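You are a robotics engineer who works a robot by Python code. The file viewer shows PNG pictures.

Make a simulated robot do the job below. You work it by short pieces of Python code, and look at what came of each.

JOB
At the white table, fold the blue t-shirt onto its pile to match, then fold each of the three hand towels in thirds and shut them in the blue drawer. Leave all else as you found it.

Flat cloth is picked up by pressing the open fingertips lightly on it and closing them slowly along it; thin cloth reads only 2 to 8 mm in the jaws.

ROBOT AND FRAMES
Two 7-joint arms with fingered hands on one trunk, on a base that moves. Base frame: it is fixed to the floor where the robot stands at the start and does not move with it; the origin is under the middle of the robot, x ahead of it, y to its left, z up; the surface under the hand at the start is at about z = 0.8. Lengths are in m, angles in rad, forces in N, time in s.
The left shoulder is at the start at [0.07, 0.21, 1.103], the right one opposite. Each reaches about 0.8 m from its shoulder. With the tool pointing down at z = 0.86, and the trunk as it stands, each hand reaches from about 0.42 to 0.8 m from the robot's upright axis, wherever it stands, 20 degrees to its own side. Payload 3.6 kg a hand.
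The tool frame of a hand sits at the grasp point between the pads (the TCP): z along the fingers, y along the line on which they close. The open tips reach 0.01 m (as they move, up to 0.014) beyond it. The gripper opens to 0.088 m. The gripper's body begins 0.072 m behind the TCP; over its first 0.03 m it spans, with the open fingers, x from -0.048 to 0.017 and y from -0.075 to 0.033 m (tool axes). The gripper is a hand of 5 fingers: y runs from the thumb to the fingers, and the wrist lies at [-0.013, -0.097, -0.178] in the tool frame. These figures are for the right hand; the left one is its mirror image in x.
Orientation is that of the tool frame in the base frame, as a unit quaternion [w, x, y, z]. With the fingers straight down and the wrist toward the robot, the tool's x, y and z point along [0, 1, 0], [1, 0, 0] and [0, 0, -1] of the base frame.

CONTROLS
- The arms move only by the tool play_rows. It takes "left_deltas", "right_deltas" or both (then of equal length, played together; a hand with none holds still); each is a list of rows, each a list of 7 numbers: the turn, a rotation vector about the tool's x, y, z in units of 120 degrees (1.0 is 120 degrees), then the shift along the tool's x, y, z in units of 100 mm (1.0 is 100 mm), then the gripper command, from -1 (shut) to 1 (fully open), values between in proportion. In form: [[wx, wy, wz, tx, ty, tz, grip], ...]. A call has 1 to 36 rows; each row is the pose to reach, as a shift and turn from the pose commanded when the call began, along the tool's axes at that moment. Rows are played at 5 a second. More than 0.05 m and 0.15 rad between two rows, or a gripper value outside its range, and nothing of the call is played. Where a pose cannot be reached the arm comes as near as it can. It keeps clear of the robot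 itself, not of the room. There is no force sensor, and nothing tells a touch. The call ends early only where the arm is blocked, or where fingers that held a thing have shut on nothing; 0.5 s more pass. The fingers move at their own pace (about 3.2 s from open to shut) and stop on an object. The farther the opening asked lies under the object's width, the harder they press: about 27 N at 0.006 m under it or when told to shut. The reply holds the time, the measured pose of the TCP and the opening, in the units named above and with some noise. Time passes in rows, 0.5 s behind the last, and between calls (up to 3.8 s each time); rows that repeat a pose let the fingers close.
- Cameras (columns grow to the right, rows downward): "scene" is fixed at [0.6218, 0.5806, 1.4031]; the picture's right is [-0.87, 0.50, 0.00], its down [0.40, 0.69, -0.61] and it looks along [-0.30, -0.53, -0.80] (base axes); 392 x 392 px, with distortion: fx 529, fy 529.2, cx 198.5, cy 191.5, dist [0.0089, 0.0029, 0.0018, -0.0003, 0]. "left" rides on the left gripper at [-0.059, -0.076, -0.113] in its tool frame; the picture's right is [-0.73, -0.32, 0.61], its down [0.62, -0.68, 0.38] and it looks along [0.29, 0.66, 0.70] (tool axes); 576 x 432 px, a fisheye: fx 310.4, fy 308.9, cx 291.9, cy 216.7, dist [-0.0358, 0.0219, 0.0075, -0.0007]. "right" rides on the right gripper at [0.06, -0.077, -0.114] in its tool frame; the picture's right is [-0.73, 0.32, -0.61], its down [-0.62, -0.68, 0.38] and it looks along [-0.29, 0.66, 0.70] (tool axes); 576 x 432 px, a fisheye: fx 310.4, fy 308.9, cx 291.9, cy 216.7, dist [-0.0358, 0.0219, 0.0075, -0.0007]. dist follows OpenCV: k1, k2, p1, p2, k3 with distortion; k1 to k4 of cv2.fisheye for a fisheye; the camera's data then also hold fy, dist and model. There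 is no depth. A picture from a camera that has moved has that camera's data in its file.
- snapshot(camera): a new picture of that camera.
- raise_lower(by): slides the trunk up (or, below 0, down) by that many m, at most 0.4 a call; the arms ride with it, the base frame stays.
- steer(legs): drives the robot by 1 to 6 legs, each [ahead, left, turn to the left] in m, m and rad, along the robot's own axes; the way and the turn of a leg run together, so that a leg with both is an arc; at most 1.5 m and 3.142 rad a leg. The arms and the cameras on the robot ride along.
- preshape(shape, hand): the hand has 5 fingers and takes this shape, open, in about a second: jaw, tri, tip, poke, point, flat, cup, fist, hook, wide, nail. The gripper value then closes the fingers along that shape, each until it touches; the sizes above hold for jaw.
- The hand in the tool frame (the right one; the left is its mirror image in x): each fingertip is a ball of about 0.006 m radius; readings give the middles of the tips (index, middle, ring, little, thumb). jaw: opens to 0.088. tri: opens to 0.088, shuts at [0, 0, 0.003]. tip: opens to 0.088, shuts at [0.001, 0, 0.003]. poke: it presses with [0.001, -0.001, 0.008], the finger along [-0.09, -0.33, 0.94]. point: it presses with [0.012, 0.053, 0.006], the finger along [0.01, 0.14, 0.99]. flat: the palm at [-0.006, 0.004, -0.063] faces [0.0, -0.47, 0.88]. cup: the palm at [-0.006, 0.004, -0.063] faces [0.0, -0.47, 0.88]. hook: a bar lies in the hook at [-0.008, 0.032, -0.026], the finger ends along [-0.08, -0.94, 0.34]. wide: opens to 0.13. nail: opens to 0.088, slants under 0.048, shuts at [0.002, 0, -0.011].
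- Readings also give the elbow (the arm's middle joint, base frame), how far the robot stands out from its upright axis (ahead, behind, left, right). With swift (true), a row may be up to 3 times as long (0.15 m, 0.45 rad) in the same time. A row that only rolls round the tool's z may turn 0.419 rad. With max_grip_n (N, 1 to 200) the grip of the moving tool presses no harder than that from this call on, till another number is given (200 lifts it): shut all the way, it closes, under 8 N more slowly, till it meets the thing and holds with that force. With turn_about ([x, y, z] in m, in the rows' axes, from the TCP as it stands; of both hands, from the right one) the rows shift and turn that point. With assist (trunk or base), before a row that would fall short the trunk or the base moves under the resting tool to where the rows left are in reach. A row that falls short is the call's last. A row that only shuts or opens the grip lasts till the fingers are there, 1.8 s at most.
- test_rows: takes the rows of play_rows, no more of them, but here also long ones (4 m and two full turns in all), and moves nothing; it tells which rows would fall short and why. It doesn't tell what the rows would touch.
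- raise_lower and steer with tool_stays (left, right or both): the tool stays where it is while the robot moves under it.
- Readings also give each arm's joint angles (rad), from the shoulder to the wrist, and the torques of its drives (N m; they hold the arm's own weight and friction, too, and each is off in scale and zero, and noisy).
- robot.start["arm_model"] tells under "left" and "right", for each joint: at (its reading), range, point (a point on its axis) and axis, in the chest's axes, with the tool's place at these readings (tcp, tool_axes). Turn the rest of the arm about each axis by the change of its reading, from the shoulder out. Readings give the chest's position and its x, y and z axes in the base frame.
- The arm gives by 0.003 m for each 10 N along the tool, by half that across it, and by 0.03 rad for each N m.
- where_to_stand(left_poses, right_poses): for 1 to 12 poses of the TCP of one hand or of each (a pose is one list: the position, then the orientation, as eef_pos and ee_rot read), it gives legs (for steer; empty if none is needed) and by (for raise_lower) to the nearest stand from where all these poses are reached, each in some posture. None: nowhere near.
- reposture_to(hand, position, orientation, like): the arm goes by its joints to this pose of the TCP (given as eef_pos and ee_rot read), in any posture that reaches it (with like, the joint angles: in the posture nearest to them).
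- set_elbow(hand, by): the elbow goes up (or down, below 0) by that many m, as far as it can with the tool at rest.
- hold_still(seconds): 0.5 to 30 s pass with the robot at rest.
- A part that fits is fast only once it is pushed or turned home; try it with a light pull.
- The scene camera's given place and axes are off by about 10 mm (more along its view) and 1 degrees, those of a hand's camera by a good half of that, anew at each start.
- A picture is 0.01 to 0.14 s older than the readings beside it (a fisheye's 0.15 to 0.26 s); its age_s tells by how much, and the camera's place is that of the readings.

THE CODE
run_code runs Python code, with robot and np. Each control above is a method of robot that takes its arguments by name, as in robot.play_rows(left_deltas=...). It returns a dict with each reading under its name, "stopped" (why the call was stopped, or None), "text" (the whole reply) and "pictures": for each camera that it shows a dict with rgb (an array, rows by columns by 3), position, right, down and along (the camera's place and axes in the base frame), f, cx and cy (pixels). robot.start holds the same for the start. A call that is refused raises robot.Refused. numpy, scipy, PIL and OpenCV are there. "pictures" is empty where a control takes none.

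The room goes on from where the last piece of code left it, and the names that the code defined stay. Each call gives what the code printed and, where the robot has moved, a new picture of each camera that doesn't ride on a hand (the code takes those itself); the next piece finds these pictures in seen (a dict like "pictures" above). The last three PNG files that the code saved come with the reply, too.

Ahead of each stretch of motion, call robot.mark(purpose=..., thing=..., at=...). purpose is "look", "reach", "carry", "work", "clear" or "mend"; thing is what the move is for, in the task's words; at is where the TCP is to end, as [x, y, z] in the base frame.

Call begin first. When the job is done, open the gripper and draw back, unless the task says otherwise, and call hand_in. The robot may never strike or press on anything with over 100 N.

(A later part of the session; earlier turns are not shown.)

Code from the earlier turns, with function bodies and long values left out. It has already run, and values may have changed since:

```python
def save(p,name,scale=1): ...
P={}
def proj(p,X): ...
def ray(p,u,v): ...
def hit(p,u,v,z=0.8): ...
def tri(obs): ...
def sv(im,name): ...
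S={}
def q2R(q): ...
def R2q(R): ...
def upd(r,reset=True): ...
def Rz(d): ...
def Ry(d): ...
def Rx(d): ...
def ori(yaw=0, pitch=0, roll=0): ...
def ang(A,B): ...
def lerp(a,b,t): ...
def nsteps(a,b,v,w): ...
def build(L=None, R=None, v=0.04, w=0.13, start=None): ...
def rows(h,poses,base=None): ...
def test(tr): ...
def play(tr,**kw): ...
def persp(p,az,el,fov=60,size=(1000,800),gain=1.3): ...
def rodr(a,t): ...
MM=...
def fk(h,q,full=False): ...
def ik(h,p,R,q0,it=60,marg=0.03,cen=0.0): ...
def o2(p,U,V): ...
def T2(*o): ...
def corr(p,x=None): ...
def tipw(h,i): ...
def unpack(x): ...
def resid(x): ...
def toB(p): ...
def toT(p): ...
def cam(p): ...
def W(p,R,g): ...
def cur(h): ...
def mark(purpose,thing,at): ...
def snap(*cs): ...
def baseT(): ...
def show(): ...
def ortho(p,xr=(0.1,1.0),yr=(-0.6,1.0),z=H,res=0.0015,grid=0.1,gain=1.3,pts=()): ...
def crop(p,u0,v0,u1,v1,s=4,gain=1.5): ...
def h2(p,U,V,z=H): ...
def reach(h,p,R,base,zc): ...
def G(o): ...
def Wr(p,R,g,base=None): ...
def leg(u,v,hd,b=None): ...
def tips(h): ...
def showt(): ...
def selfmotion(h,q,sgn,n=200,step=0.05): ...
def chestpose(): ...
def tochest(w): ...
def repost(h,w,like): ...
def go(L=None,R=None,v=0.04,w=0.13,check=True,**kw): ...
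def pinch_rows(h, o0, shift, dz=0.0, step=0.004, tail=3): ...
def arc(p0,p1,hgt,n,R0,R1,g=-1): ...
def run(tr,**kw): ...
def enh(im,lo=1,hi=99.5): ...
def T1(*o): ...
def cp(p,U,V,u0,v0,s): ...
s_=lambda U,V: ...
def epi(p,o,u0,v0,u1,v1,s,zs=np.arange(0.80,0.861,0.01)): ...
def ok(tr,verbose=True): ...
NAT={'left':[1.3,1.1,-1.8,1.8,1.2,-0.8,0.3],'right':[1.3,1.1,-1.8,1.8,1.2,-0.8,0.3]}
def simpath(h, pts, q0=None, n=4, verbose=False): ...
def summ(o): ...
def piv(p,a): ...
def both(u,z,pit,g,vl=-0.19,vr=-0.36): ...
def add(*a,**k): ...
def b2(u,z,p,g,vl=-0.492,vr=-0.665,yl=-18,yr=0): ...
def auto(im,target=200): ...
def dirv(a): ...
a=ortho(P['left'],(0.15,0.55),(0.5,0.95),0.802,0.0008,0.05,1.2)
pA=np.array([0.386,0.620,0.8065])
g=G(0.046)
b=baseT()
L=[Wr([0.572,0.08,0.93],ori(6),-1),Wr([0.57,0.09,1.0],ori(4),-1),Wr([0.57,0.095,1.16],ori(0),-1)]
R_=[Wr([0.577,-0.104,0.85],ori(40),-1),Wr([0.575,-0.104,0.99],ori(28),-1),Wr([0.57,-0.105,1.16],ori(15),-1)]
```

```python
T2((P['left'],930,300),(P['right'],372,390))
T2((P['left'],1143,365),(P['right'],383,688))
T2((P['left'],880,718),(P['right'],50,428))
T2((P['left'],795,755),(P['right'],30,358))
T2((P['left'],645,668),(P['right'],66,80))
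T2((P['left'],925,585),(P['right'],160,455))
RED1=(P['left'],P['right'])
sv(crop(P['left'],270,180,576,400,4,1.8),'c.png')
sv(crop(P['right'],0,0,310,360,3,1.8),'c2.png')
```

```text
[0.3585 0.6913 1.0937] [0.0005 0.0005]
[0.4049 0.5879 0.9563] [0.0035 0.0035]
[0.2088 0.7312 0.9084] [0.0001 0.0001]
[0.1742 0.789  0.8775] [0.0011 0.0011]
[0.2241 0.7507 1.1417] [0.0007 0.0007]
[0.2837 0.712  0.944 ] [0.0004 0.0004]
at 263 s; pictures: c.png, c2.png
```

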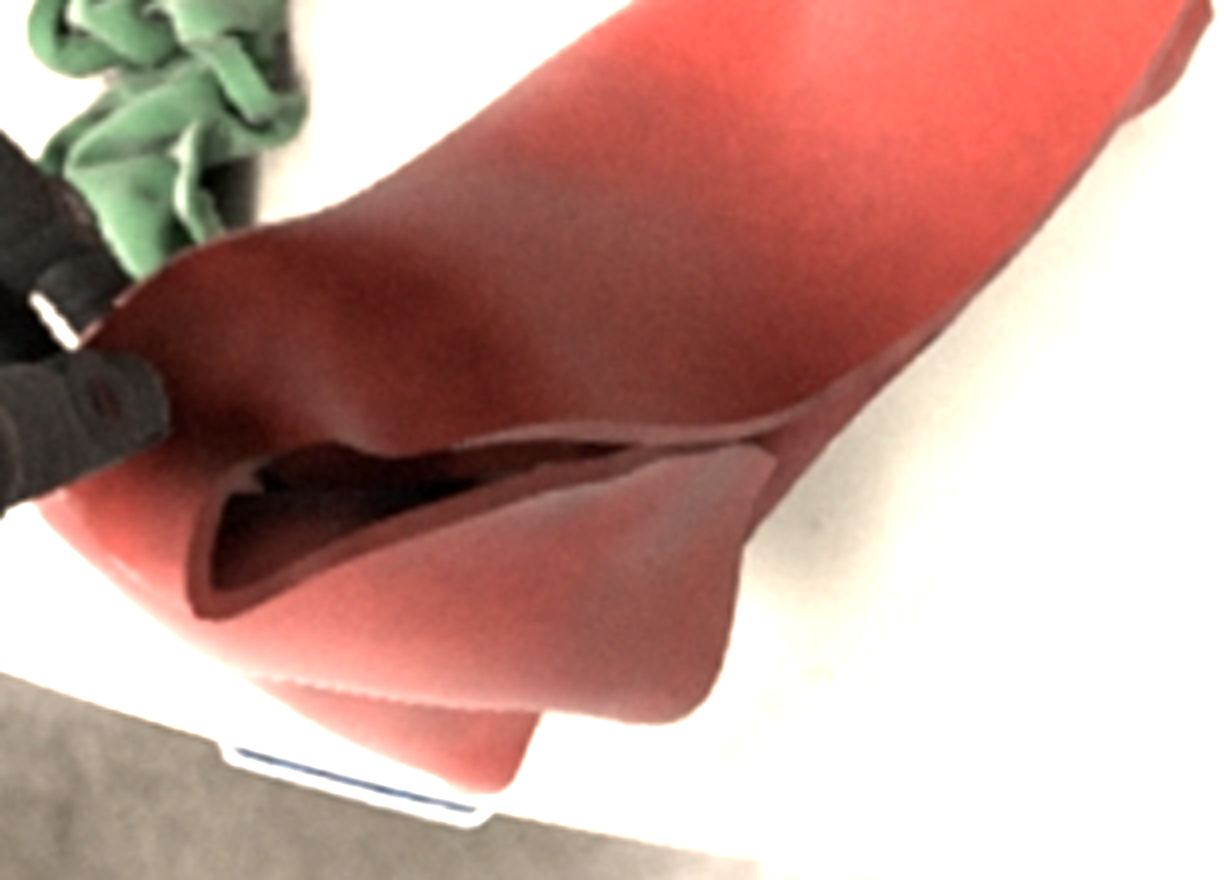

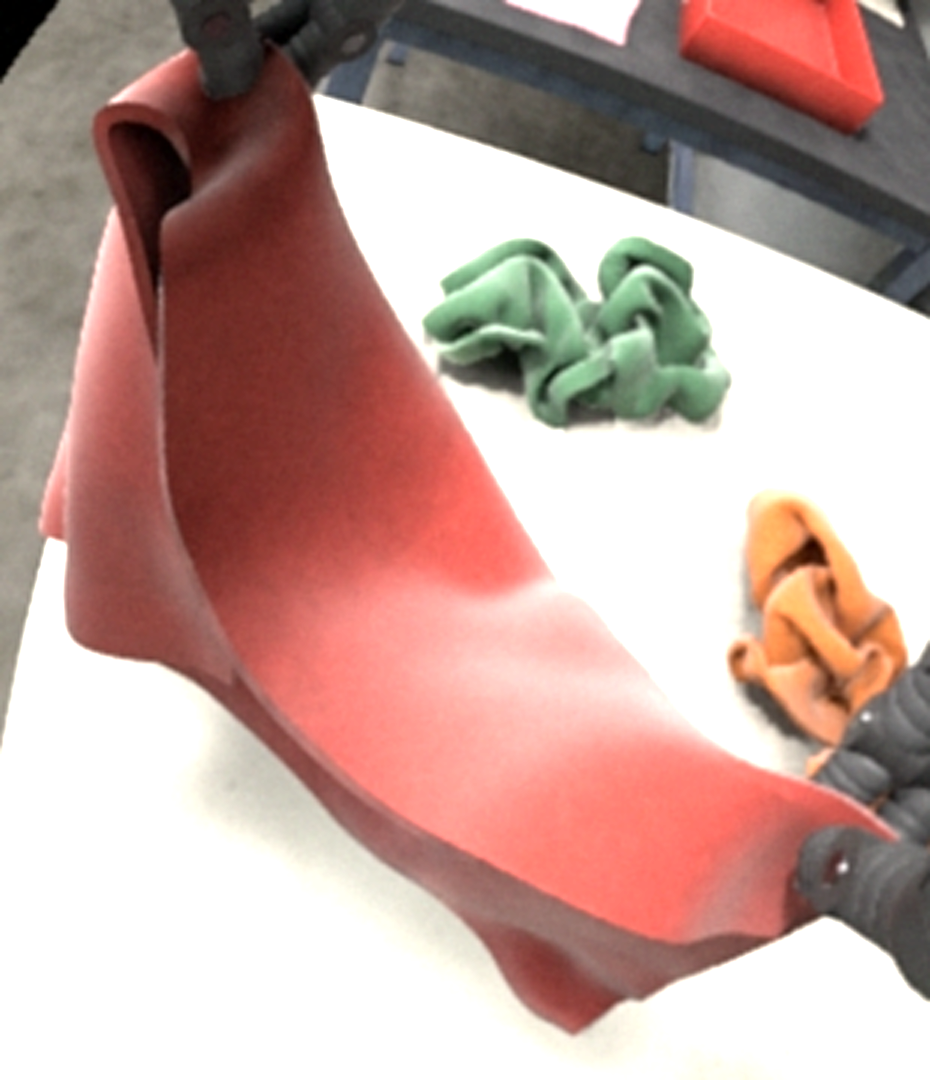

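```python
for bu in (-0.10,-0.16):
  for az in (-40,-30):
    bs=(bu,0.02,0);zc=1.222
    m1=np.array([0.36,0.08,0.84]);m0=m1+0.30*dirv(az);m0[2]=1.04
    e=0.118*dirv(az+90)
    A1=m1-e;C1=A1+0.25*dirv(az)
    Lp=[([bu+0.57,0.115,1.16],ori(0),bs,zc),(m0+e,ori(az),bs,zc),(m1+e,ori(az),bs,zc),(np.r_[A1[:2],0.9],ori(az+50),bs,zc),(np.r_[A1[:2],0.805],ori(az+50),bs,zc)]
    Rp=[([bu+0.57,-0.085,1.16],ori(15),bs,zc),(m0-e,ori(az+25),bs,zc),(m1-e,ori(az+25),bs,zc),(np.r_[C1[:2],0.9],ori(az+120),bs,zc),(np.r_[C1[:2],0.805],ori(az+120),bs,zc)]
    print(bu,az,(m0+e).round(2),A1.round(2),C1.round(2),summ(simpath('left',Lp,S['left_joint angles'])),'|',summ(simpath('right',Rp,S['right_joint angles'])))
```

```text
-0.1 -40 [ 0.67 -0.02  1.04] [ 0.28 -0.01  0.84] [ 0.48 -0.17  0.84] ok 0.070 0.130 0.261 0.253 | ok ok ok ok ok
-0.1 -30 [0.68 0.03 1.04] [ 0.3  -0.02  0.84] [ 0.52 -0.15  0.84] ok 0.060 0.154 0.248 0.240 | ok ok ok ok 0.016
-0.16 -40 [ 0.67 -0.02  1.04] [ 0.28 -0.01  0.84] [ 0.48 -0.17  0.84] ok 0.138 0.063 ok ok | ok ok ok ok 0.018
-0.16 -30 [0.68 0.03 1.04] [ 0.3  -0.02  0.84] [ 0.52 -0.15  0.84] ok 0.131 0.050 ok ok | ok ok ok 0.035 0.061
at 263 s; pictures: none, as the robot has not moved
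```

```python
for bu,bv in ((-0.14,-0.06),(-0.17,-0.06),(-0.14,-0.1)):
  for az in (-45,-35):
    bs=(bu,bv,0);zc=1.222
    m1=np.array([0.31,0.08,0.84]);m0=m1+0.28*dirv(az);m0[2]=1.04
    e=0.118*dirv(az+90)
    A1=m1-e;C1=A1+0.25*dirv(az)
    Lp=[([bu+0.57,bv+0.095,1.16],ori(0),bs,zc),(m0+e,ori(az+15,15),bs,zc),(m1+e,ori(az+15),bs,zc),(np.r_[A1[:2],0.9],ori(az+50),bs,zc),(np.r_[A1[:2],0.805],ori(az+50),bs,zc)]
    Rp=[([bu+0.57,bv-0.105,1.16],ori(15),bs,zc),(m0-e,ori(az+30),bs,zc),(m1-e,ori(az+30),bs,zc),(np.r_[C1[:2],0.9],ori(az+120),bs,zc),(np.r_[C1[:2],0.805],ori(az+120),bs,zc)]
    print(bu,bv,az,(m0+e).round(2),A1.round(2),C1.round(2),summ(simpath('left',Lp,S['left_joint angles'])),'|',summ(simpath('right',Rp,S['right_joint angles'])))
```

```text
-0.14 -0.06 -45 [ 0.59 -0.03  1.04] [ 0.23 -0.    0.84] [ 0.4  -0.18  0.84] ok ok ok ok ok | ok ok ok ok ok
-0.14 -0.06 -35 [0.61 0.02 1.04] [ 0.24 -0.02  0.84] [ 0.45 -0.16  0.84] ok ok ok ok ok | ok ok ok ok ok
-0.17 -0.06 -45 [ 0.59 -0.03  1.04] [ 0.23 -0.    0.84] [ 0.4  -0.18  0.84] ok ok ok ok ok | ok ok ok ok ok
-0.17 -0.06 -35 [0.61 0.02 1.04] [ 0.24 -0.02  0.84] [ 0.45 -0.16  0.84] ok ok ok ok ok | ok ok ok ok ok
-0.14 -0.1 -45 [ 0.59 -0.03  1.04] [ 0.23 -0.    0.84] [ 0.4  -0.18  0.84] ok ok ok ok ok | ok ok ok ok ok
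-0.14 -0.1 -35 [0.61 0.02 1.04] [ 0.24 -0.02  0.84] [ 0.45 -0.16  0.84] ok ok ok ok ok | ok ok ok ok ok
at 263 s; pictures: none, as the robot has not moved
```

```python
mark('carry','red hand towel',[0.42,-0.185,1.16])
upd(robot.steer(legs=[leg(-0.15,-0.08,0)]))
show()
snap('left','right','scene')
save(P['left'],'l.png',1); save(P['right'],'r.png',1); save(P['scene'],'s.png',2)
```

```text
t 266.4 stopped None baseT [-0.158 -0.071 -0.914] chest z 1.2227
left [0.4097 0.0123 1.1599] cmd [0.4097 0.0123 1.1599] angerr 0.000 open 0.0035 q [2.103, 0.578, -1.885, 1.775, 1.389, -1.223, 1.244] elbow [0.16 0.28 1.35]
right [ 0.4075 -0.1861  1.16  ] cmd [ 0.4075 -0.1861  1.16  ] angerr 0.000 open 0.0046 q [2.028, 0.682, -1.796, 1.777, 1.429, -1.131, 0.906] elbow [ 0.14 -0.46  1.33]
at 267 s; pictures: scene, l.png, r.png, s.png
```

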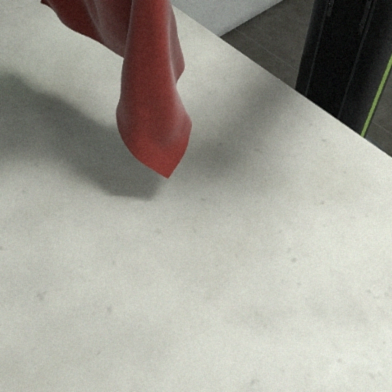

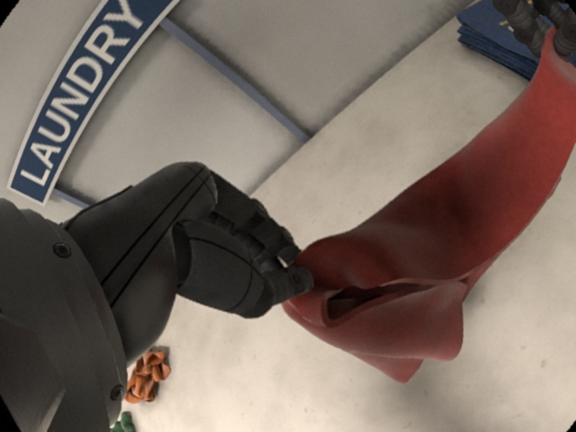

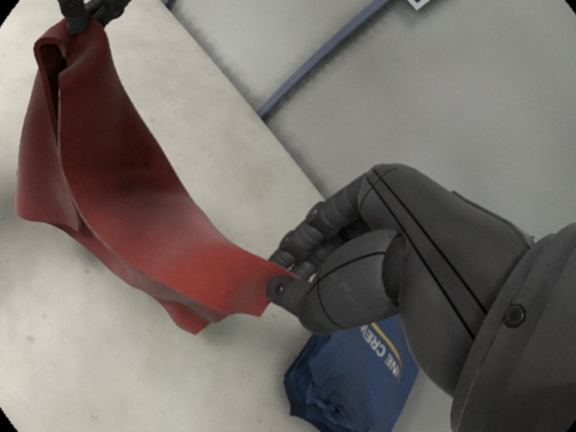

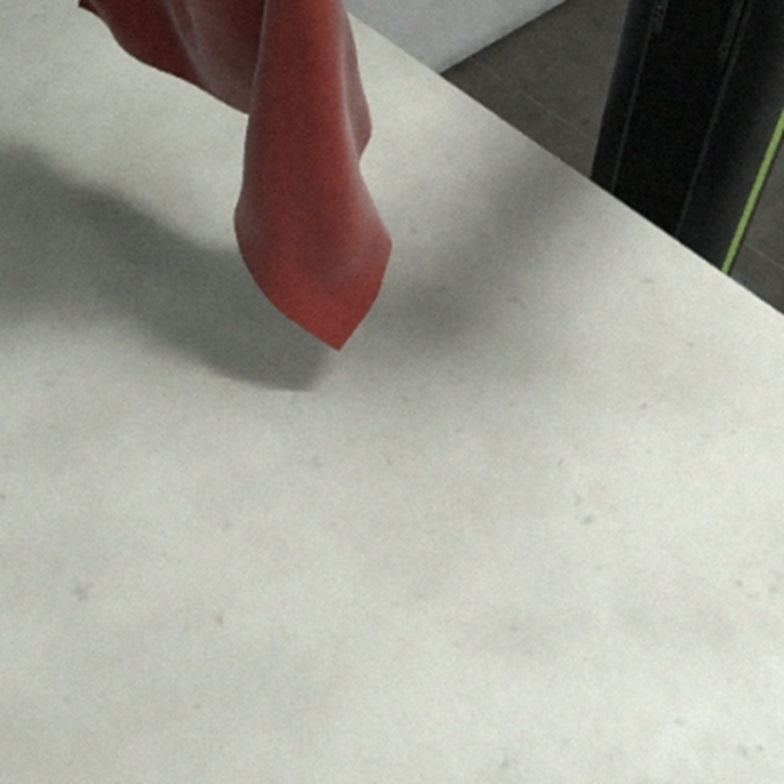

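```python
az=-40
m1=np.array([0.31,0.08,0.83]);e=0.116*dirv(az+90)
def mm(d,z): x=m1+d*dirv(az);x[2]=z;return x
L=[W(mm(0.29,1.15)+e,ori(az+15,15),-1),W(mm(0.24,1.03)+e,ori(az+12,15),-1),W(mm(0.07,0.87)+e,ori(az+10,15),-1),W(mm(0,0.835)+e,ori(az+10,15),-1)]
R_=[W(mm(0.29,1.15)-e,ori(az+35,5),-1),W(mm(0.24,1.03)-e,ori(az+35,10),-1),W(mm(0.07,0.87)-e,ori(az+35,15),-1),W(mm(0,0.825)-e,ori(az+35,15),-1)]
mark('work','red hand towel (spread it)',toT(R_[-1][0]))
go(L,R_,v=[0.04,0.04,0.04,0.03])
show()
snap('left','right','scene')
save(P['left'],'l.png',2); save(P['right'],'r.png',2)
```

```text
t 271.8 stopped None baseT [-0.158 -0.071 -0.914] chest z 1.2222
left [0.3846 0.169  0.8356] cmd [0.3846 0.1689 0.835 ] angerr 0.004 open 0.0032 q [1.026, 1.094, -1.646, 1.702, 0.419, -0.229, 0.906] elbow [0.06 0.39 1.13]
right [ 0.2365 -0.0087  0.825 ] cmd [ 0.2354 -0.0089  0.825 ] angerr 0.006 open 0.0046 q [1.623, -0.41, -2.515, 1.822, 0.744, -1.415, 2.735] elbow [ 0.19 -0.15  1.21]
at 272 s; pictures: scene, l.png, r.png
```

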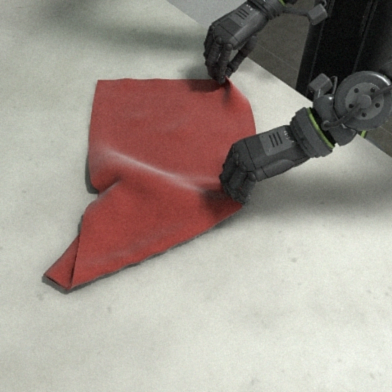

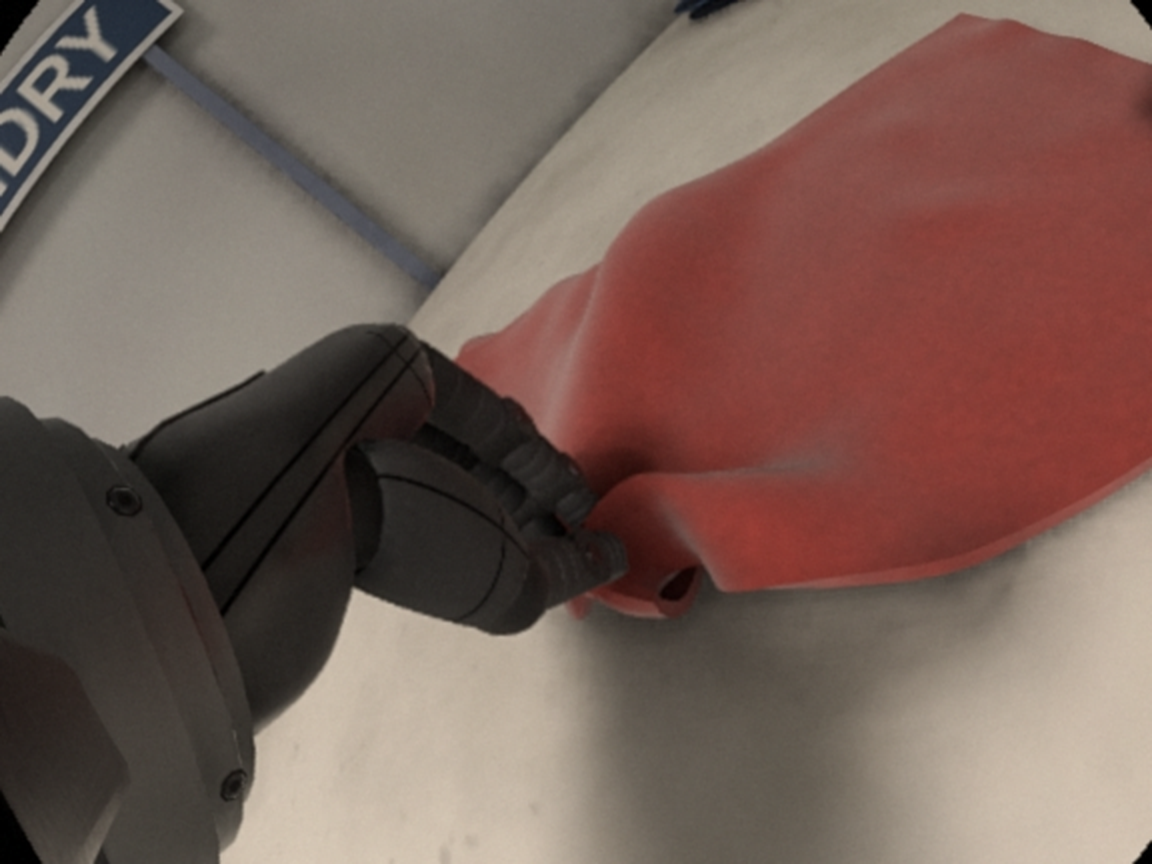

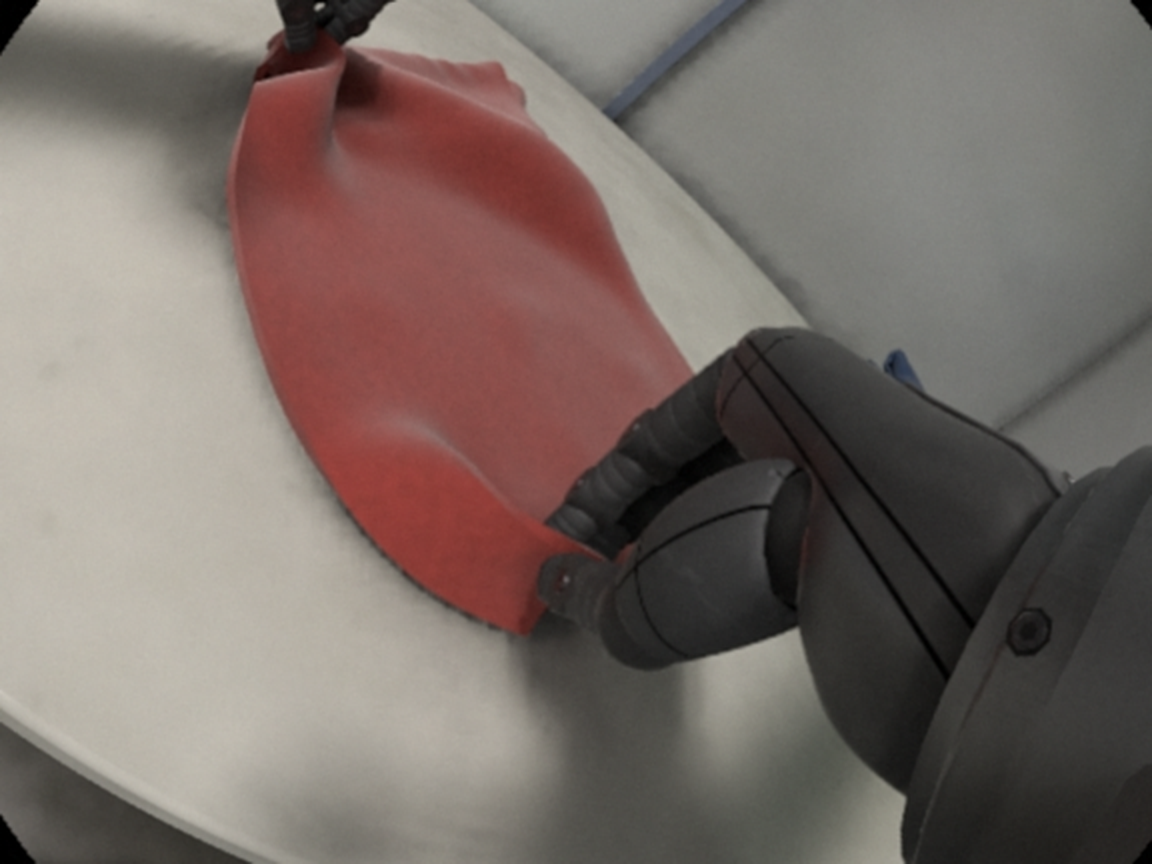

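```python
sv(ortho(P['scene'],(0.12,0.78),(-0.28,0.4),0.800,0.0008,0.05,1.3),'o.png')
print(hit(P['scene'],97,80,0.80), h2(P['left'],962,14,0.803))
```

```text
[ 0.38753399 -0.16663774  0.8       ] [ 0.39196786 -0.1629951   0.803     ]
at 272 s; pictures: o.png
```

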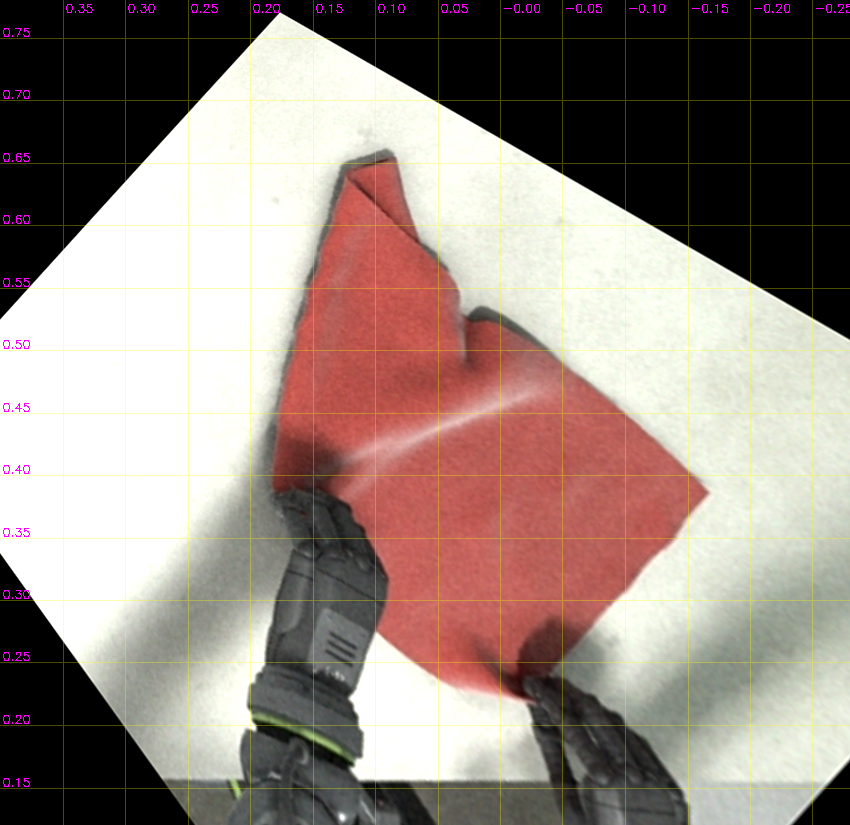

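```python
pl,Rl,_=cur('left');pr,Rr,_=cur('right')
cC=np.array([0.389,-0.165,0])
mark('clear','red hand towel',pr+[0,0,0.05])
g=G(0.046)
go([W(pl,Rl,G(0.02)),W(pl+[0,0,0.005],Rl,g),W(pl+[0,0,0.01],Rl,g)],[W(pr+[-0.008,0,-0.003],Rr,G(0.02)),W(pr+[-0.016,0,0],Rr,g),W(pr+[-0.02,0,0.01],Rr,g)],v=0.005)
pC=cC+0.046*dirv(88);pC[2]=0.88
pA=np.array([0.245,0.02,0.885])
mark('reach','red hand towel corners',pC)
L=[W(pl+[-0.01,0,0.06],Rl,g),W([0.32,0.125,0.905],ori(-10,8),g),W(pA,ori(2),g)]
R_=[W(pr+[-0.005,-0.01,0.06],Rr,g),W([0.32,-0.08,0.905],ori(40,8),g),W(pC,ori(82),g)]
go(L,R_,v=[0.025,0.04,0.035],w=0.14)
show()
snap('left','right','scene')
save(P['left'],'l.png',2); save(P['right'],'r.png',2)
```

```text
right hand would fall short: row 1, 2, 3, 4, 5, 6, 7 (row 1: joint 2, 6 at its end (1 is at the shoulder); short by 0.006 m and 0.0 rad; another posture of the arm reaches the last pose; with assist the robot looks for a place from which the rows are in reach)
left fingertips at the last pose, as now bent (base frame): [[0.351, 0.237, 0.844], [0.352, 0.25, 0.844], [0.351, 0.265, 0.847], [0.355, 0.278, 0.856], [0.338, 0.242, 0.843]]
right fingertips at the last pose, as now bent (base frame): [[0.223, 0.037, 0.834], [0.225, 0.027, 0.834], [0.22, 0.013, 0.835], [0.22, 0.0, 0.845], [0.211, 0.032, 0.833]]
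Traceback (most recent call last):
  File "code109", line 5, in <module>
    go([W(pl,Rl,G(0.02)),W(pl+[0,0,0.005],Rl,g),W(pl+[0,0,0.01],Rl,g)],[W(pr+[-0.008,0,-0.003],Rr,G(0.02)),W(pr+[-0.016,0,0],Rr,g),W(pr+[-0.02,0,0.01],Rr,g)],v=0.005)
    ~~^^^^^^^^^^^^^^^^^^^^^^^^^^^^^^^^^^^^^^^^^^^^^^^^^^^^^^^^^^^^^^^^^^^^^^^^^^^^^^^^^^^^^^^^^^^^^^^^^^^^^^^^^^^^^^^^^^^^^^^^^^^^^^^^^^^^^^^^^^^^^^^^^^^^^^^^^^^^^^^^
  File "code25", line 12, in go
    print(r['text']); raise RuntimeError('not reachable, nothing moved')
                      ^^^^^^^^^^^^^^^^^^^^^^^^^^^^^^^^^^^^^^^^^^^^^^^^^^
RuntimeError: not reachable, nothing moved
at 272 s; pictures: scene
```

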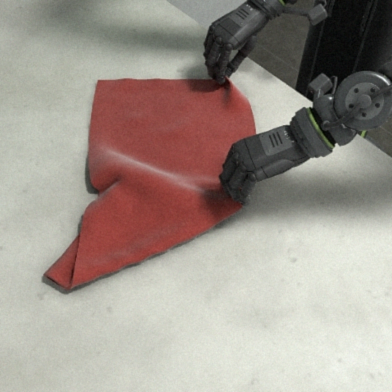

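```python
L=[W(pl,Rl,G(0.02)),W(pl+[0,0,0.005],Rl,g),W(pl+[0,0,0.01],Rl,g),W(pl+[-0.01,0,0.06],Rl,g),W([0.32,0.125,0.905],ori(-10,8),g),W(pA if 'pA' in dir() and abs(pA[1])<0.1 else [0.245,0.02,0.885],ori(2),g)]
pC=cC+0.046*dirv(88);pC[2]=0.88
R_=[W(pr,ori(-2,15),G(0.02)),W(pr+[-0.002,0,0.002],ori(1,15),g),W(pr+[-0.003,0,0.01],ori(4,15),g),W(pr+[0.003,-0.015,0.06],ori(12,13),g),W([0.32,-0.08,0.905],ori(45,8),g),W(pC,ori(82),g)]
mark('reach','red hand towel corners',pC)
go(L,R_,v=[0.005,0.005,0.005,0.025,0.04,0.035],w=0.14)
show()
snap('left','right','scene')
save(P['left'],'l.png',2); save(P['right'],'r.png',2)
```

```text
t 276.2 stopped None baseT [-0.158 -0.071 -0.914] chest z 1.2226
left [0.2455 0.019  0.8851] cmd [0.245 0.02  0.885] angerr 0.006 open 0.0455 q [1.503, 0.618, -2.14, 2.3, 0.464, -1.41, 2.021] elbow [0.18 0.29 1.19]
right [ 0.3905 -0.1191  0.8799] cmd [ 0.3906 -0.119   0.88  ] angerr 0.002 open 0.0458 q [1.702, 0.305, -2.398, 1.323, -0.29, 0.475, 1.785] elbow [ 0.21 -0.36  1.24]
at 276 s; pictures: scene, l.png, r.png
```

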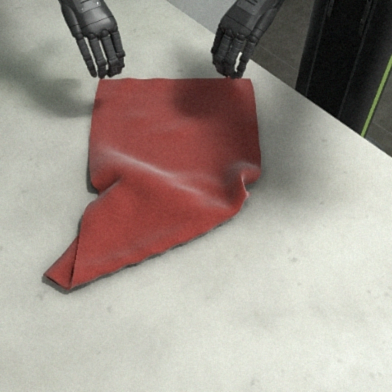

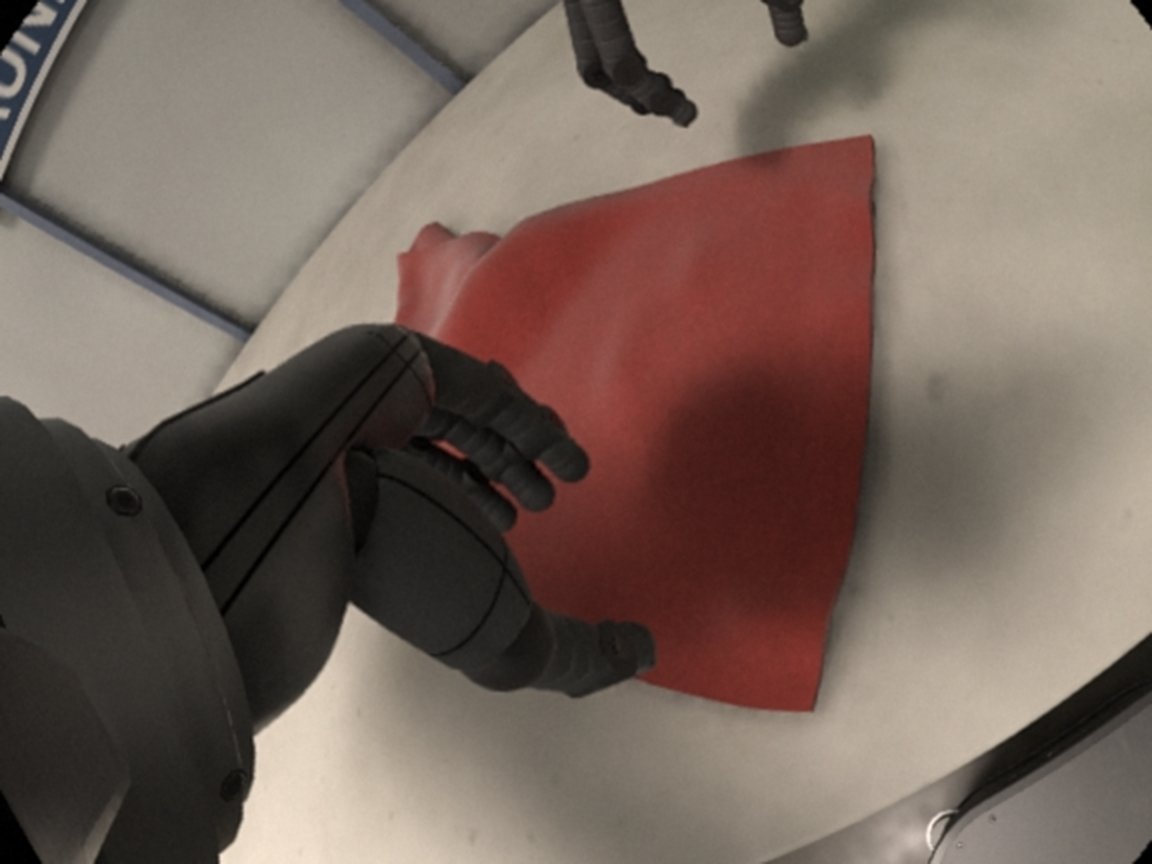

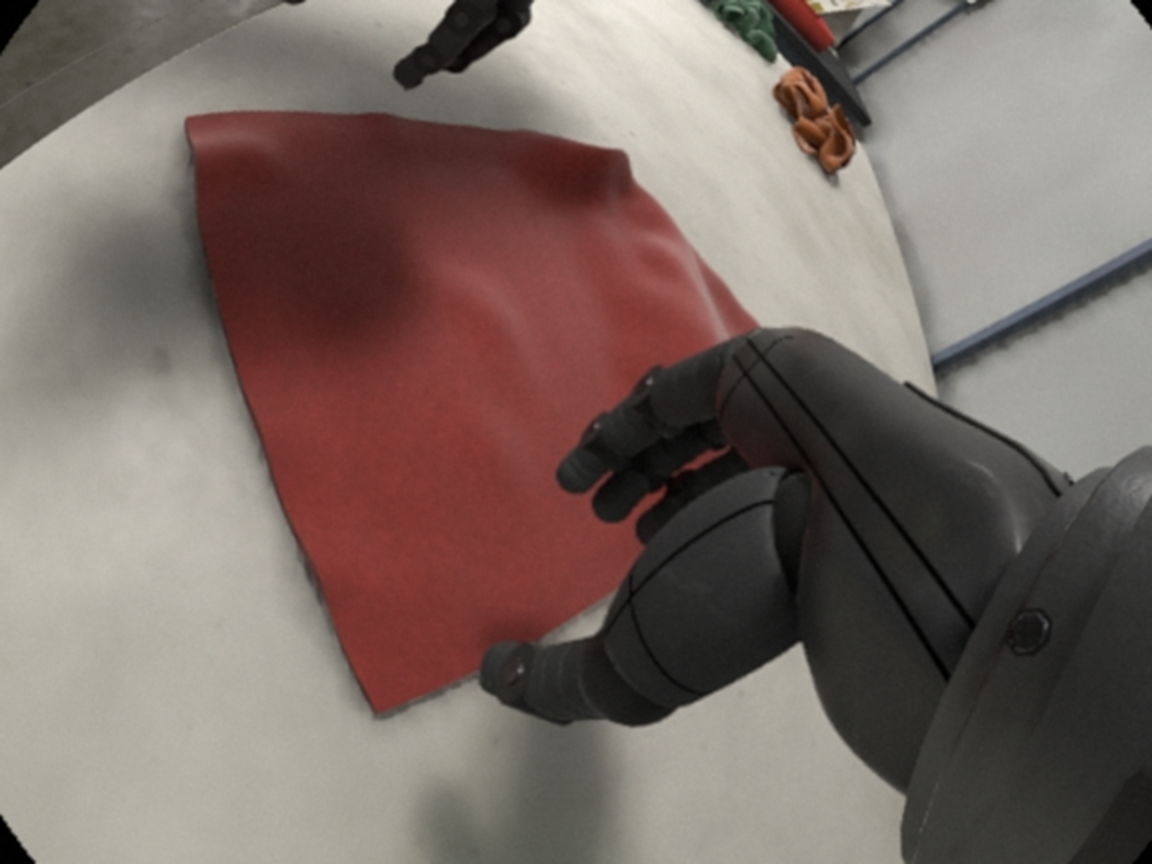

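```python
cA=T2((P['left'],814,711),(P['right'],186,120))
cC=T2((P['left'],872,136),(P['right'],377,712))
print(np.linalg.norm(cA-cC))
a=ortho(P['left'],(0.15,0.55),(-0.22,0.2),0.803,0.0008,0.05,1.3);b=ortho(P['right'],(0.15,0.55),(-0.22,0.2),0.803,0.0008,0.05,1.3)
sv(np.hstack([a,b]),'o.png')
```

```text
[0.1935 0.0069 0.8008] [0.0002 0.0002]
[ 0.3878 -0.16    0.8008] [0.0003 0.0003]
0.25604130544106835
at 276 s; pictures: o.png
```

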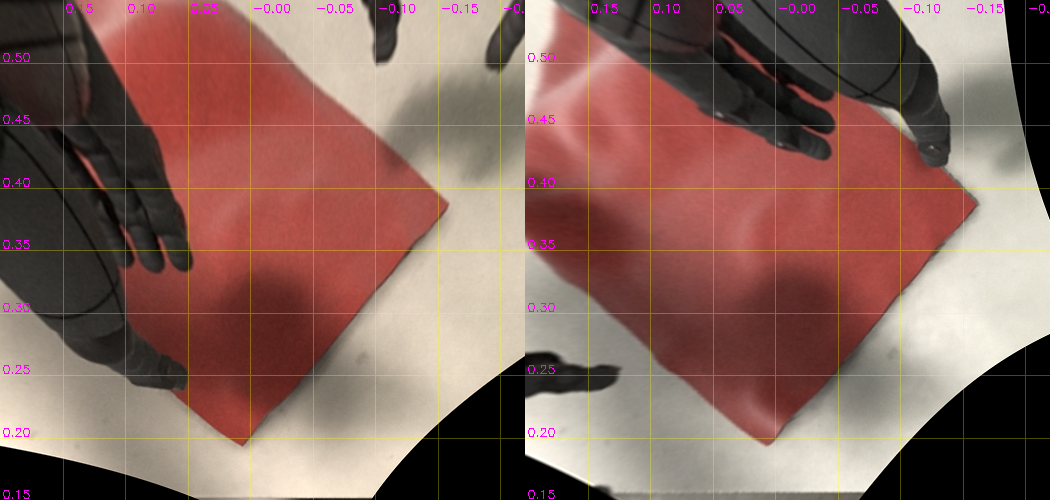

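```python
pA=cA+0.045*dirv(6);pA[2]=0.8065
pC=cC+0.045*dirv(92);pC[2]=0.8065
g=G(0.046)
mark('reach','red hand towel corners',pC)
go([W(pA+[0,0,0.018],ori(8),g),W(pA,ori(8),g)],[W(pC+[0,0,0.018],ori(88),g),W(pC,ori(88),g)],v=[0.025,0.007],max_grip_n=20)
showt()
run({'left':pinch_rows('left',0.046,0.5),'right':pinch_rows('right',0.046,0.5)})
showt();show()
snap('left','right')
sv(np.hstack([crop(P['left'],200,180,450,400,3,1.8),crop(P['right'],150,180,400,400,3,1.8)]),'r.png')
```

```text
left tips z [0.8086 0.8086 0.8118 0.8221 0.8096] local z [0.0032, 0.0032, 0.0, -0.0103, 0.002] tq [7.7, -0.28, 1.55, 1.07, 0.63, 0.61, -0.1]
right tips z [0.8081 0.8087 0.811  0.8218 0.808 ] local z [0.0033, 0.0027, 0.0004, -0.0103, 0.003] tq [9.88, -0.88, 1.51, -1.15, -0.28, 0.03, -0.09]
left tips z [0.8087 0.8094 0.8101 0.822  0.8135] local z [0.003, 0.0023, 0.0015, -0.0104, -0.0019] tq [7.88, 0.43, 0.98, 0.74, 0.79, 0.17, -0.13]
right tips z [0.807  0.808  0.8107 0.8214 0.8128] local z [0.004, 0.003, 0.0003, -0.0103, -0.0019] tq [11.67, 0.24, 1.86, -1.78, -0.31, -0.41, -0.13]
t 281.9 stopped None baseT [-0.158 -0.071 -0.914] chest z 1.2224
left [0.2485 0.0111 0.8116] cmd [0.2487 0.013  0.8065] angerr 0.009 open 0.0113 q [1.396, 0.461, -2.26, 2.084, 0.382, -1.368, 2.229] elbow [0.2  0.25 1.16]
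right [ 0.3859 -0.1046  0.8109] cmd [ 0.3866 -0.1045  0.8065] angerr 0.008 open 0.0125 q [1.454, 0.241, -2.276, 1.075, -0.38, 0.571, 1.656] elbow [ 0.21 -0.34  1.17]
at 282 s; pictures: scene, r.png
```

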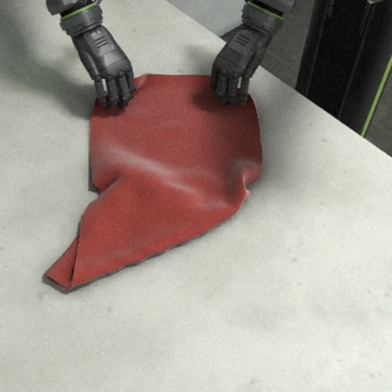

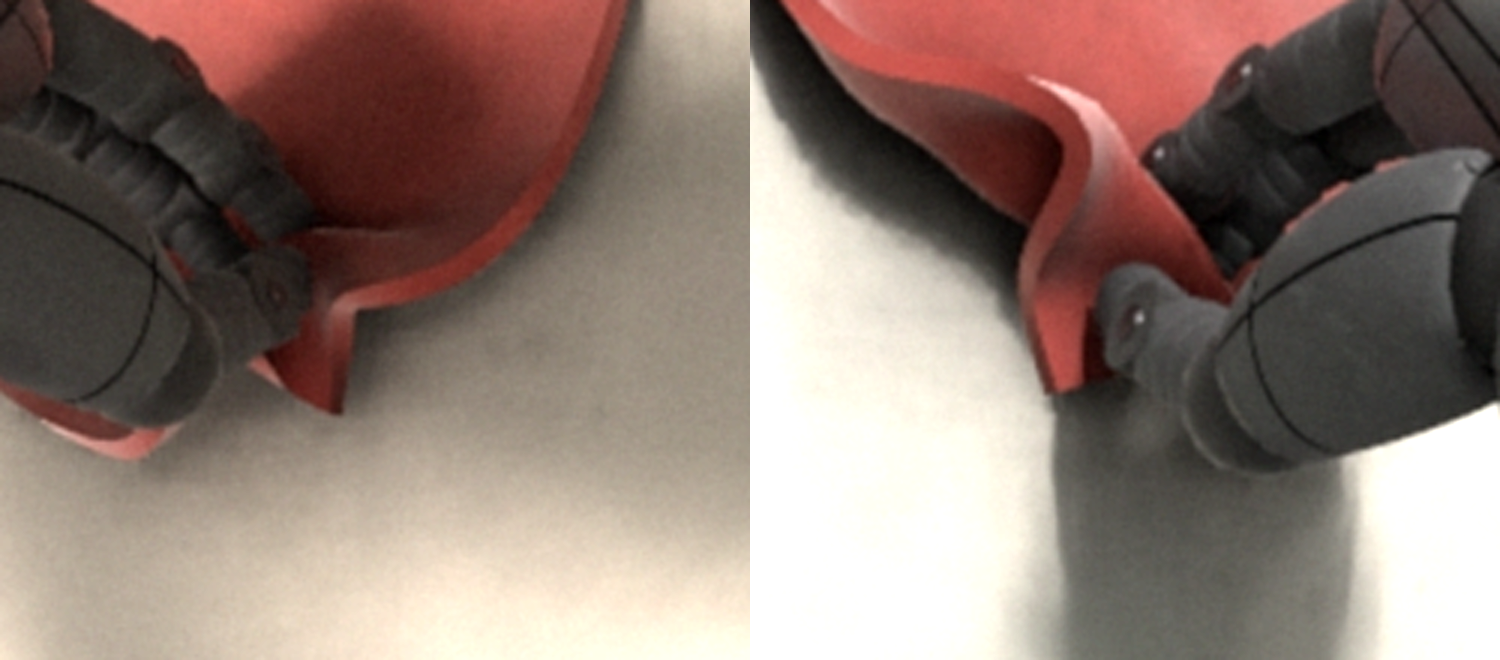

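```python
print(NAT)
for zc in (1.222,1.12):
  for d in (0.33,0.40,0.47,0.54):
    s=''
    for pit in (45,60,75):
        bs=(0.13-d,0,0)
        pts=[([0.32,0.095,0.86],ori(-25,10),bs,zc),([0.2,0.095,0.88],ori(-15,35),bs,zc),([0.09,0.095,0.81],ori(-10,pit),bs,zc),([0.13,0.095,0.80],ori(-10,pit),bs,zc),([0.1,0.095,0.93],ori(-10,pit-20),bs,zc),([0.28,0.095,0.84],ori(-10,0),bs,zc)]
        o=simpath('left',pts);s+='  p%d: %s el%s'%(pit,summ(o),o[3][2].round(2))
    print(zc,d,s)
```

```text
{'left': [1.3, 1.1, -1.8, 1.8, 1.2, -0.8, 0.3], 'right': [1.3, 1.1, -1.8, 1.8, 1.2, -0.8, 0.3]}
1.222 0.33   p45: ok ok ok ok 0.045 0.014 el[-0.19  0.38  0.97]  p60: ok ok ok ok 0.013 ok el[-0.18  0.36  0.96]  p75: ok ok ok ok ok ok el[-0.17  0.33  0.94]
1.222 0.4   p45: ok ok ok ok 0.013 ok el[-0.22  0.36  0.96]  p60: ok ok ok ok ok ok el[-0.21  0.35  0.95]  p75: ok ok ok ok ok ok el[-0.19  0.33  0.94]
1.222 0.47   p45: ok ok ok ok ok ok el[-0.25  0.34  0.95]  p60: ok ok ok ok ok ok el[-0.23  0.34  0.95]  p75: ok ok ok ok ok ok el[-0.21  0.31  0.94]
1.222 0.54   p45: ok ok ok ok ok ok el[-0.29  0.31  0.94]  p60: ok ok ok ok ok ok el[-0.25  0.32  0.95]  p75: ok ok ok ok ok ok el[-0.23  0.28  0.95]
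1.12 0.33   p45: ok 0.022 0.023 ok 0.115 0.076 el[-0.19  0.4   0.89]  p60: ok 0.022 0.016 ok 0.093 0.078 el[-0.19  0.4   0.88]  p75: ok 0.022 0.008 ok 0.054 0.060 el[-0.18  0.38  0.87]
1.12 0.4   p45: ok ok ok ok 0.071 0.040 el[-0.22  0.39  0.87]  p60: ok ok ok ok 0.066 0.028 el[-0.22  0.38  0.87]  p75: ok ok ok ok 0.035 0.021 el[-0.21  0.37  0.86]
1.12 0.47   p45: ok ok ok ok 0.012 ok el[-0.23  0.38  0.87]  p60: ok ok ok ok 0.017 ok el[-0.24  0.37  0.86]  p75: ok ok ok ok ok ok el[-0.23  0.36  0.85]
1.12 0.54   p45: ok ok ok ok ok ok el[-0.24  0.37  0.88]  p60: ok ok ok ok ok ok el[-0.27  0.35  0.86]  p75: ok ok ok ok ok ok el[-0.25  0.34  0.86]
at 282 s; pictures: none, as the robot has not moved
```

```python
def pair(m,az,half,yin,pit=0,g=-1,roll=0):
    m=np.array(m,float);e=half*dirv(az+90)
    return W(m+e,ori(az-yin,pit,-roll),g),W(m-e,ori(az+yin,pit,roll),g)
def pairs(*ps): return [p[0] for p in ps],[p[1] for p in ps]
pl=cur('left')[0];pr=cur('right')[0];m=(pl+pr)/2;print(m,np.linalg.norm(pl-pr))
L,R_=pairs(pair(m+[0.005,0.005,0.04],49,0.0905,40),pair([0.35,-0.02,1.0],35,0.091,38),pair([0.36,-0.05,1.14],15,0.092,35),pair([0.33,-0.075,1.26],0,0.092,32))
mark('work','red hand towel (spread it)',toT(R_[-1][0]))
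go(L,R_,v=[0.015,0.04,0.04,0.04])
show()
snap('left','right','scene')
save(P['left'],'l.png',2); save(P['right'],'r.png',2)
```

```text
[ 0.31761997 -0.04574511  0.8065    ] 0.18116888603529258
right hand would fall short: row 14, 15, 16 (row 14: joint 3, 7 at its end (1 is at the shoulder); short by 0.007 m and 0.017 rad; another posture of the arm reaches the last pose; with assist the robot looks for a place from which the rows are in reach)
left fingertips at the last pose, as now bent (base frame): [[0.33, 0.074, 1.257], [0.334, 0.088, 1.257], [0.333, 0.103, 1.259], [0.34, 0.115, 1.27], [0.318, 0.083, 1.262]]
right fingertips at the last pose, as now bent (base frame): [[0.362, -0.084, 1.257], [0.372, -0.094, 1.257], [0.379, -0.108, 1.26], [0.388, -0.116, 1.27], [0.355, -0.096, 1.262]]
Traceback (most recent call last):
  File "code114", line 8, in <module>
    go(L,R_,v=[0.015,0.04,0.04,0.04])
    ~~^^^^^^^^^^^^^^^^^^^^^^^^^^^^^^^
  File "code25", line 12, in go
    print(r['text']); raise RuntimeError('not reachable, nothing moved')
                      ^^^^^^^^^^^^^^^^^^^^^^^^^^^^^^^^^^^^^^^^^^^^^^^^^^
RuntimeError: not reachable, nothing moved
at 282 s; pictures: scene
```

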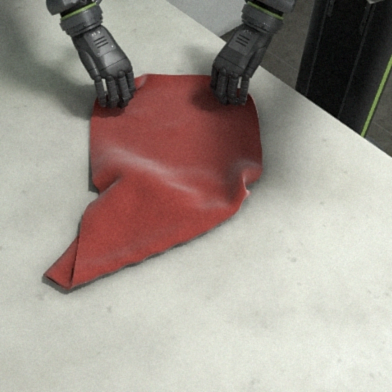

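```python
print(MM['right']['rng'].round(2))
def selfmotion(h,p,R,q0,bs,zc,n=40):
    Rb=Rz(bs[2]);pc=Rb.T@(np.array(p)-[bs[0],bs[1],zc]);Rc=Rb.T@R
    q0,e=ik(h,pc,Rc,q0,it=80)
    out=[]
    for sg in (1,-1):
        q=q0.copy();prev=None;o=[]
        for k in range(n):
            pp,RR,pts,axs=fk(h,q,True);J=np.vstack([np.cross(axs,pp-pts).T,0.3*axs.T]);nv=np.linalg.svd(J)[2][-1]
            if prev is None: nv=nv*sg
            elif nv@prev<0: nv=-nv
            prev=nv;q2,e=ik(h,pc,Rc,q+0.15*nv,it=30)
            if e>1e-3 or np.linalg.norm(q2-q)<0.03: break
            q=q2;o.append((q.copy(),Rb@fk(h,q,True)[2][3]+[bs[0],bs[1],zc]))
        out.append(o)
    return out[0][::-1]+[(q0,Rb@fk(h,q0,True)[2][3]+[bs[0],bs[1],zc])]+out[1]
p,R,_=cur('right')
for q,el in selfmotion('right',p,R,S['right_joint angles'],baseT(),1.222)[::2]: print(q.round(2),el.round(2))
print()
p,R,_=cur('left')
for q,el in selfmotion('left',p,R,S['left_joint angles'],baseT(),1.222)[::3]: print(q.round(2),el.round(2))
```

```text
[[-1.15  2.97]
 [-0.4   2.57]
 [-2.57  2.57]
 [ 0.03  2.51]
 [-2.86  2.86]
 [-1.41  1.41]
 [-3.    3.  ]]
[ 0.67  0.06 -0.47  1.02 -2.21  1.38  1.91] [ 0.12 -0.29  1.  ]
[ 0.71  0.12 -0.61  1.02 -2.08  1.32  1.95] [ 0.12 -0.31  1.01]
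[ 0.78  0.2  -0.81  1.02 -1.91  1.22  2.  ] [ 0.13 -0.33  1.02]
[ 0.86  0.26 -1.01  1.02 -1.74  1.12  2.03] [ 0.14 -0.34  1.04]
[ 0.95  0.3  -1.21  1.02 -1.57  1.02  2.04] [ 0.16 -0.35  1.05]
[ 1.04  0.33 -1.42  1.02 -1.4   0.92  2.03] [ 0.17 -0.36  1.07]
[ 1.14  0.33 -1.61  1.02 -1.21  0.83  2.  ] [ 0.18 -0.36  1.09]
[ 1.22  0.32 -1.8   1.02 -1.02  0.75  1.94] [ 0.19 -0.36  1.11]
[ 1.3   0.3  -1.97  1.02 -0.82  0.68  1.86] [ 0.19 -0.35  1.13]
[ 1.37  0.26 -2.13  1.02 -0.6   0.63  1.76] [ 0.2  -0.34  1.15]
[ 1.43  0.22 -2.27  1.02 -0.38  0.6   1.65] [ 0.2  -0.33  1.16]
[ 1.48  0.17 -2.41  1.02 -0.15  0.58  1.53] [ 0.21 -0.32  1.17]
[ 1.52  0.12 -2.54  1.02  0.07  0.58  1.4 ] [ 0.21 -0.31  1.18]

[ 1.61  0.23 -2.54  2.06  0.48 -1.21  2.52] [0.22 0.19 1.21]
[ 1.45  0.4  -2.34  2.06  0.42 -1.31  2.3 ] [0.2  0.23 1.17]
[ 1.3   0.52 -2.16  2.06  0.35 -1.38  2.13] [0.18 0.26 1.13]
at 282 s; pictures: none, as the robot has not moved
```

```python
def tst(L,R_,v=0.06,w=0.2):
    tr=build(L,R_,v,w);kw={}
    for h in tr:
        ps=tr[h]
        if len(ps)>36: ps=[ps[i] for i in np.unique(np.linspace(0,len(ps)-1,36).round().astype(int))]
        kw[h+'_deltas']=rows(h,ps)
    t=robot.test_rows(**kw)['text']
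    return len(ps),' | '.join(x[:170] for x in t.split('\n') if 'fingertips' not in x)
tail=[pair([0.23,-0.075,1.1],0,0.092,30),pair([0.26,-0.075,0.92],0,0.092,30,10),pair([0.58,-0.075,0.85],0,0.092,30,28),pair([0.42,-0.075,0.83],0,0.092,35,0)]
for name,mid in dict(a=[pair([0.33,-0.04,0.93],10,0.091,35),pair([0.34,-0.07,1.1],0,0.092,32),pair([0.33,-0.075,1.24],0,0.092,30)],
   b=[pair([0.35,-0.02,1.0],35,0.091,30,15),pair([0.36,-0.05,1.14],15,0.092,28,15),pair([0.36,-0.075,1.24],0,0.092,25,15)],
   c=[pair([0.35,-0.02,1.0],35,0.091,30,0),pair([0.38,-0.05,1.14],15,0.092,25,0),pair([0.38,-0.075,1.22],0,0.092,20,0)],
   d=[pair([0.33,-0.02,1.0],35,0.091,35,0,-20),pair([0.35,-0.05,1.14],15,0.092,30,0,-20),pair([0.35,-0.075,1.24],0,0.092,30,0,-10)],
   e=[pair([0.33,-0.02,1.0],35,0.091,35,0,20),pair([0.35,-0.05,1.14],15,0.092,30,0,20),pair([0.35,-0.075,1.24],0,0.092,30,0,10)]).items():
    print(name,tst(*pairs(pair(m+[0.005,0.005,0.04],49,0.0905,40),*mid)));print('   ',tst(*pairs(pair(m+[0.005,0.005,0.04],49,0.0905,40),*mid,*tail)))
```

```text
a (11, 'right hand would fall short: row 5, 6, 7, 8, 9, 10, 11 (row 5: joint 6, 7 at its end (1 is at the shoulder); short by 0.011 m and 0.087 rad; another posture of the arm re')
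    (27, 'right hand would fall short: row 5, 6, 7, 8, 9, 10, 11, 12, 13, 14, 15, 16, 17, 18 (row 5: joint 6, 7 at its end (1 is at the shoulder); short by 0.011 m and 0.087 rad; a')
b (9, 'right hand would fall short: row 7, 8, 9 (row 7: joint 3, 7 at its end (1 is at the shoulder); short by 0.024 m and 0.07 rad; another posture of the arm reaches the last ')
    (26, 'right hand would fall short: row 7, 8, 9, 10, 11, 12, 13, 14, 15, 16, 17, 18, 19, 20, 21, 22 (row 7: joint 3, 7 at its end (1 is at the shoulder); short by 0.024 m and 0.')
c (9, 'right hand would fall short: row 7, 8, 9 (row 7: joint 3, 7 at its end (1 is at the shoulder); short by 0.007 m and 0.035 rad; another posture of the arm reaches the last')
    (26, 'right hand would fall short: row 7, 8, 9, 10, 11, 12, 13, 14, 15, 16, 17, 18, 19, 20, 21, 22 (row 7: joint 3, 7 at its end (1 is at the shoulder); short by 0.007 m and 0.')
d (9, 'right hand would fall short: row 8, 9 (row 8: joint 3, 7 at its end (1 is at the shoulder); short by 0.043 m and 0.122 rad; another posture of the arm reaches the last po')
    (26, 'right hand would fall short: row 8, 9, 10, 11, 12, 13, 14, 15, 16, 17, 18, 19, 20, 21, 22, 23 (row 8: joint 3, 7 at its end (1 is at the shoulder); short by 0.043 m and 0')
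e (9, 'right hand would fall short: row 8, 9 (row 8: joint 3, 7 at its end (1 is at the shoulder); short by 0.043 m and 0.122 rad; another posture of the arm reaches the last po')
    (26, 'right hand would fall short: row 8, 9, 10, 11, 12, 13, 14, 15, 16, 17, 18, 19, 20, 21, 22, 23 (row 8: joint 3, 7 at its end (1 is at the shoulder); short by 0.043 m and 0')
at 282 s; pictures: scene
```

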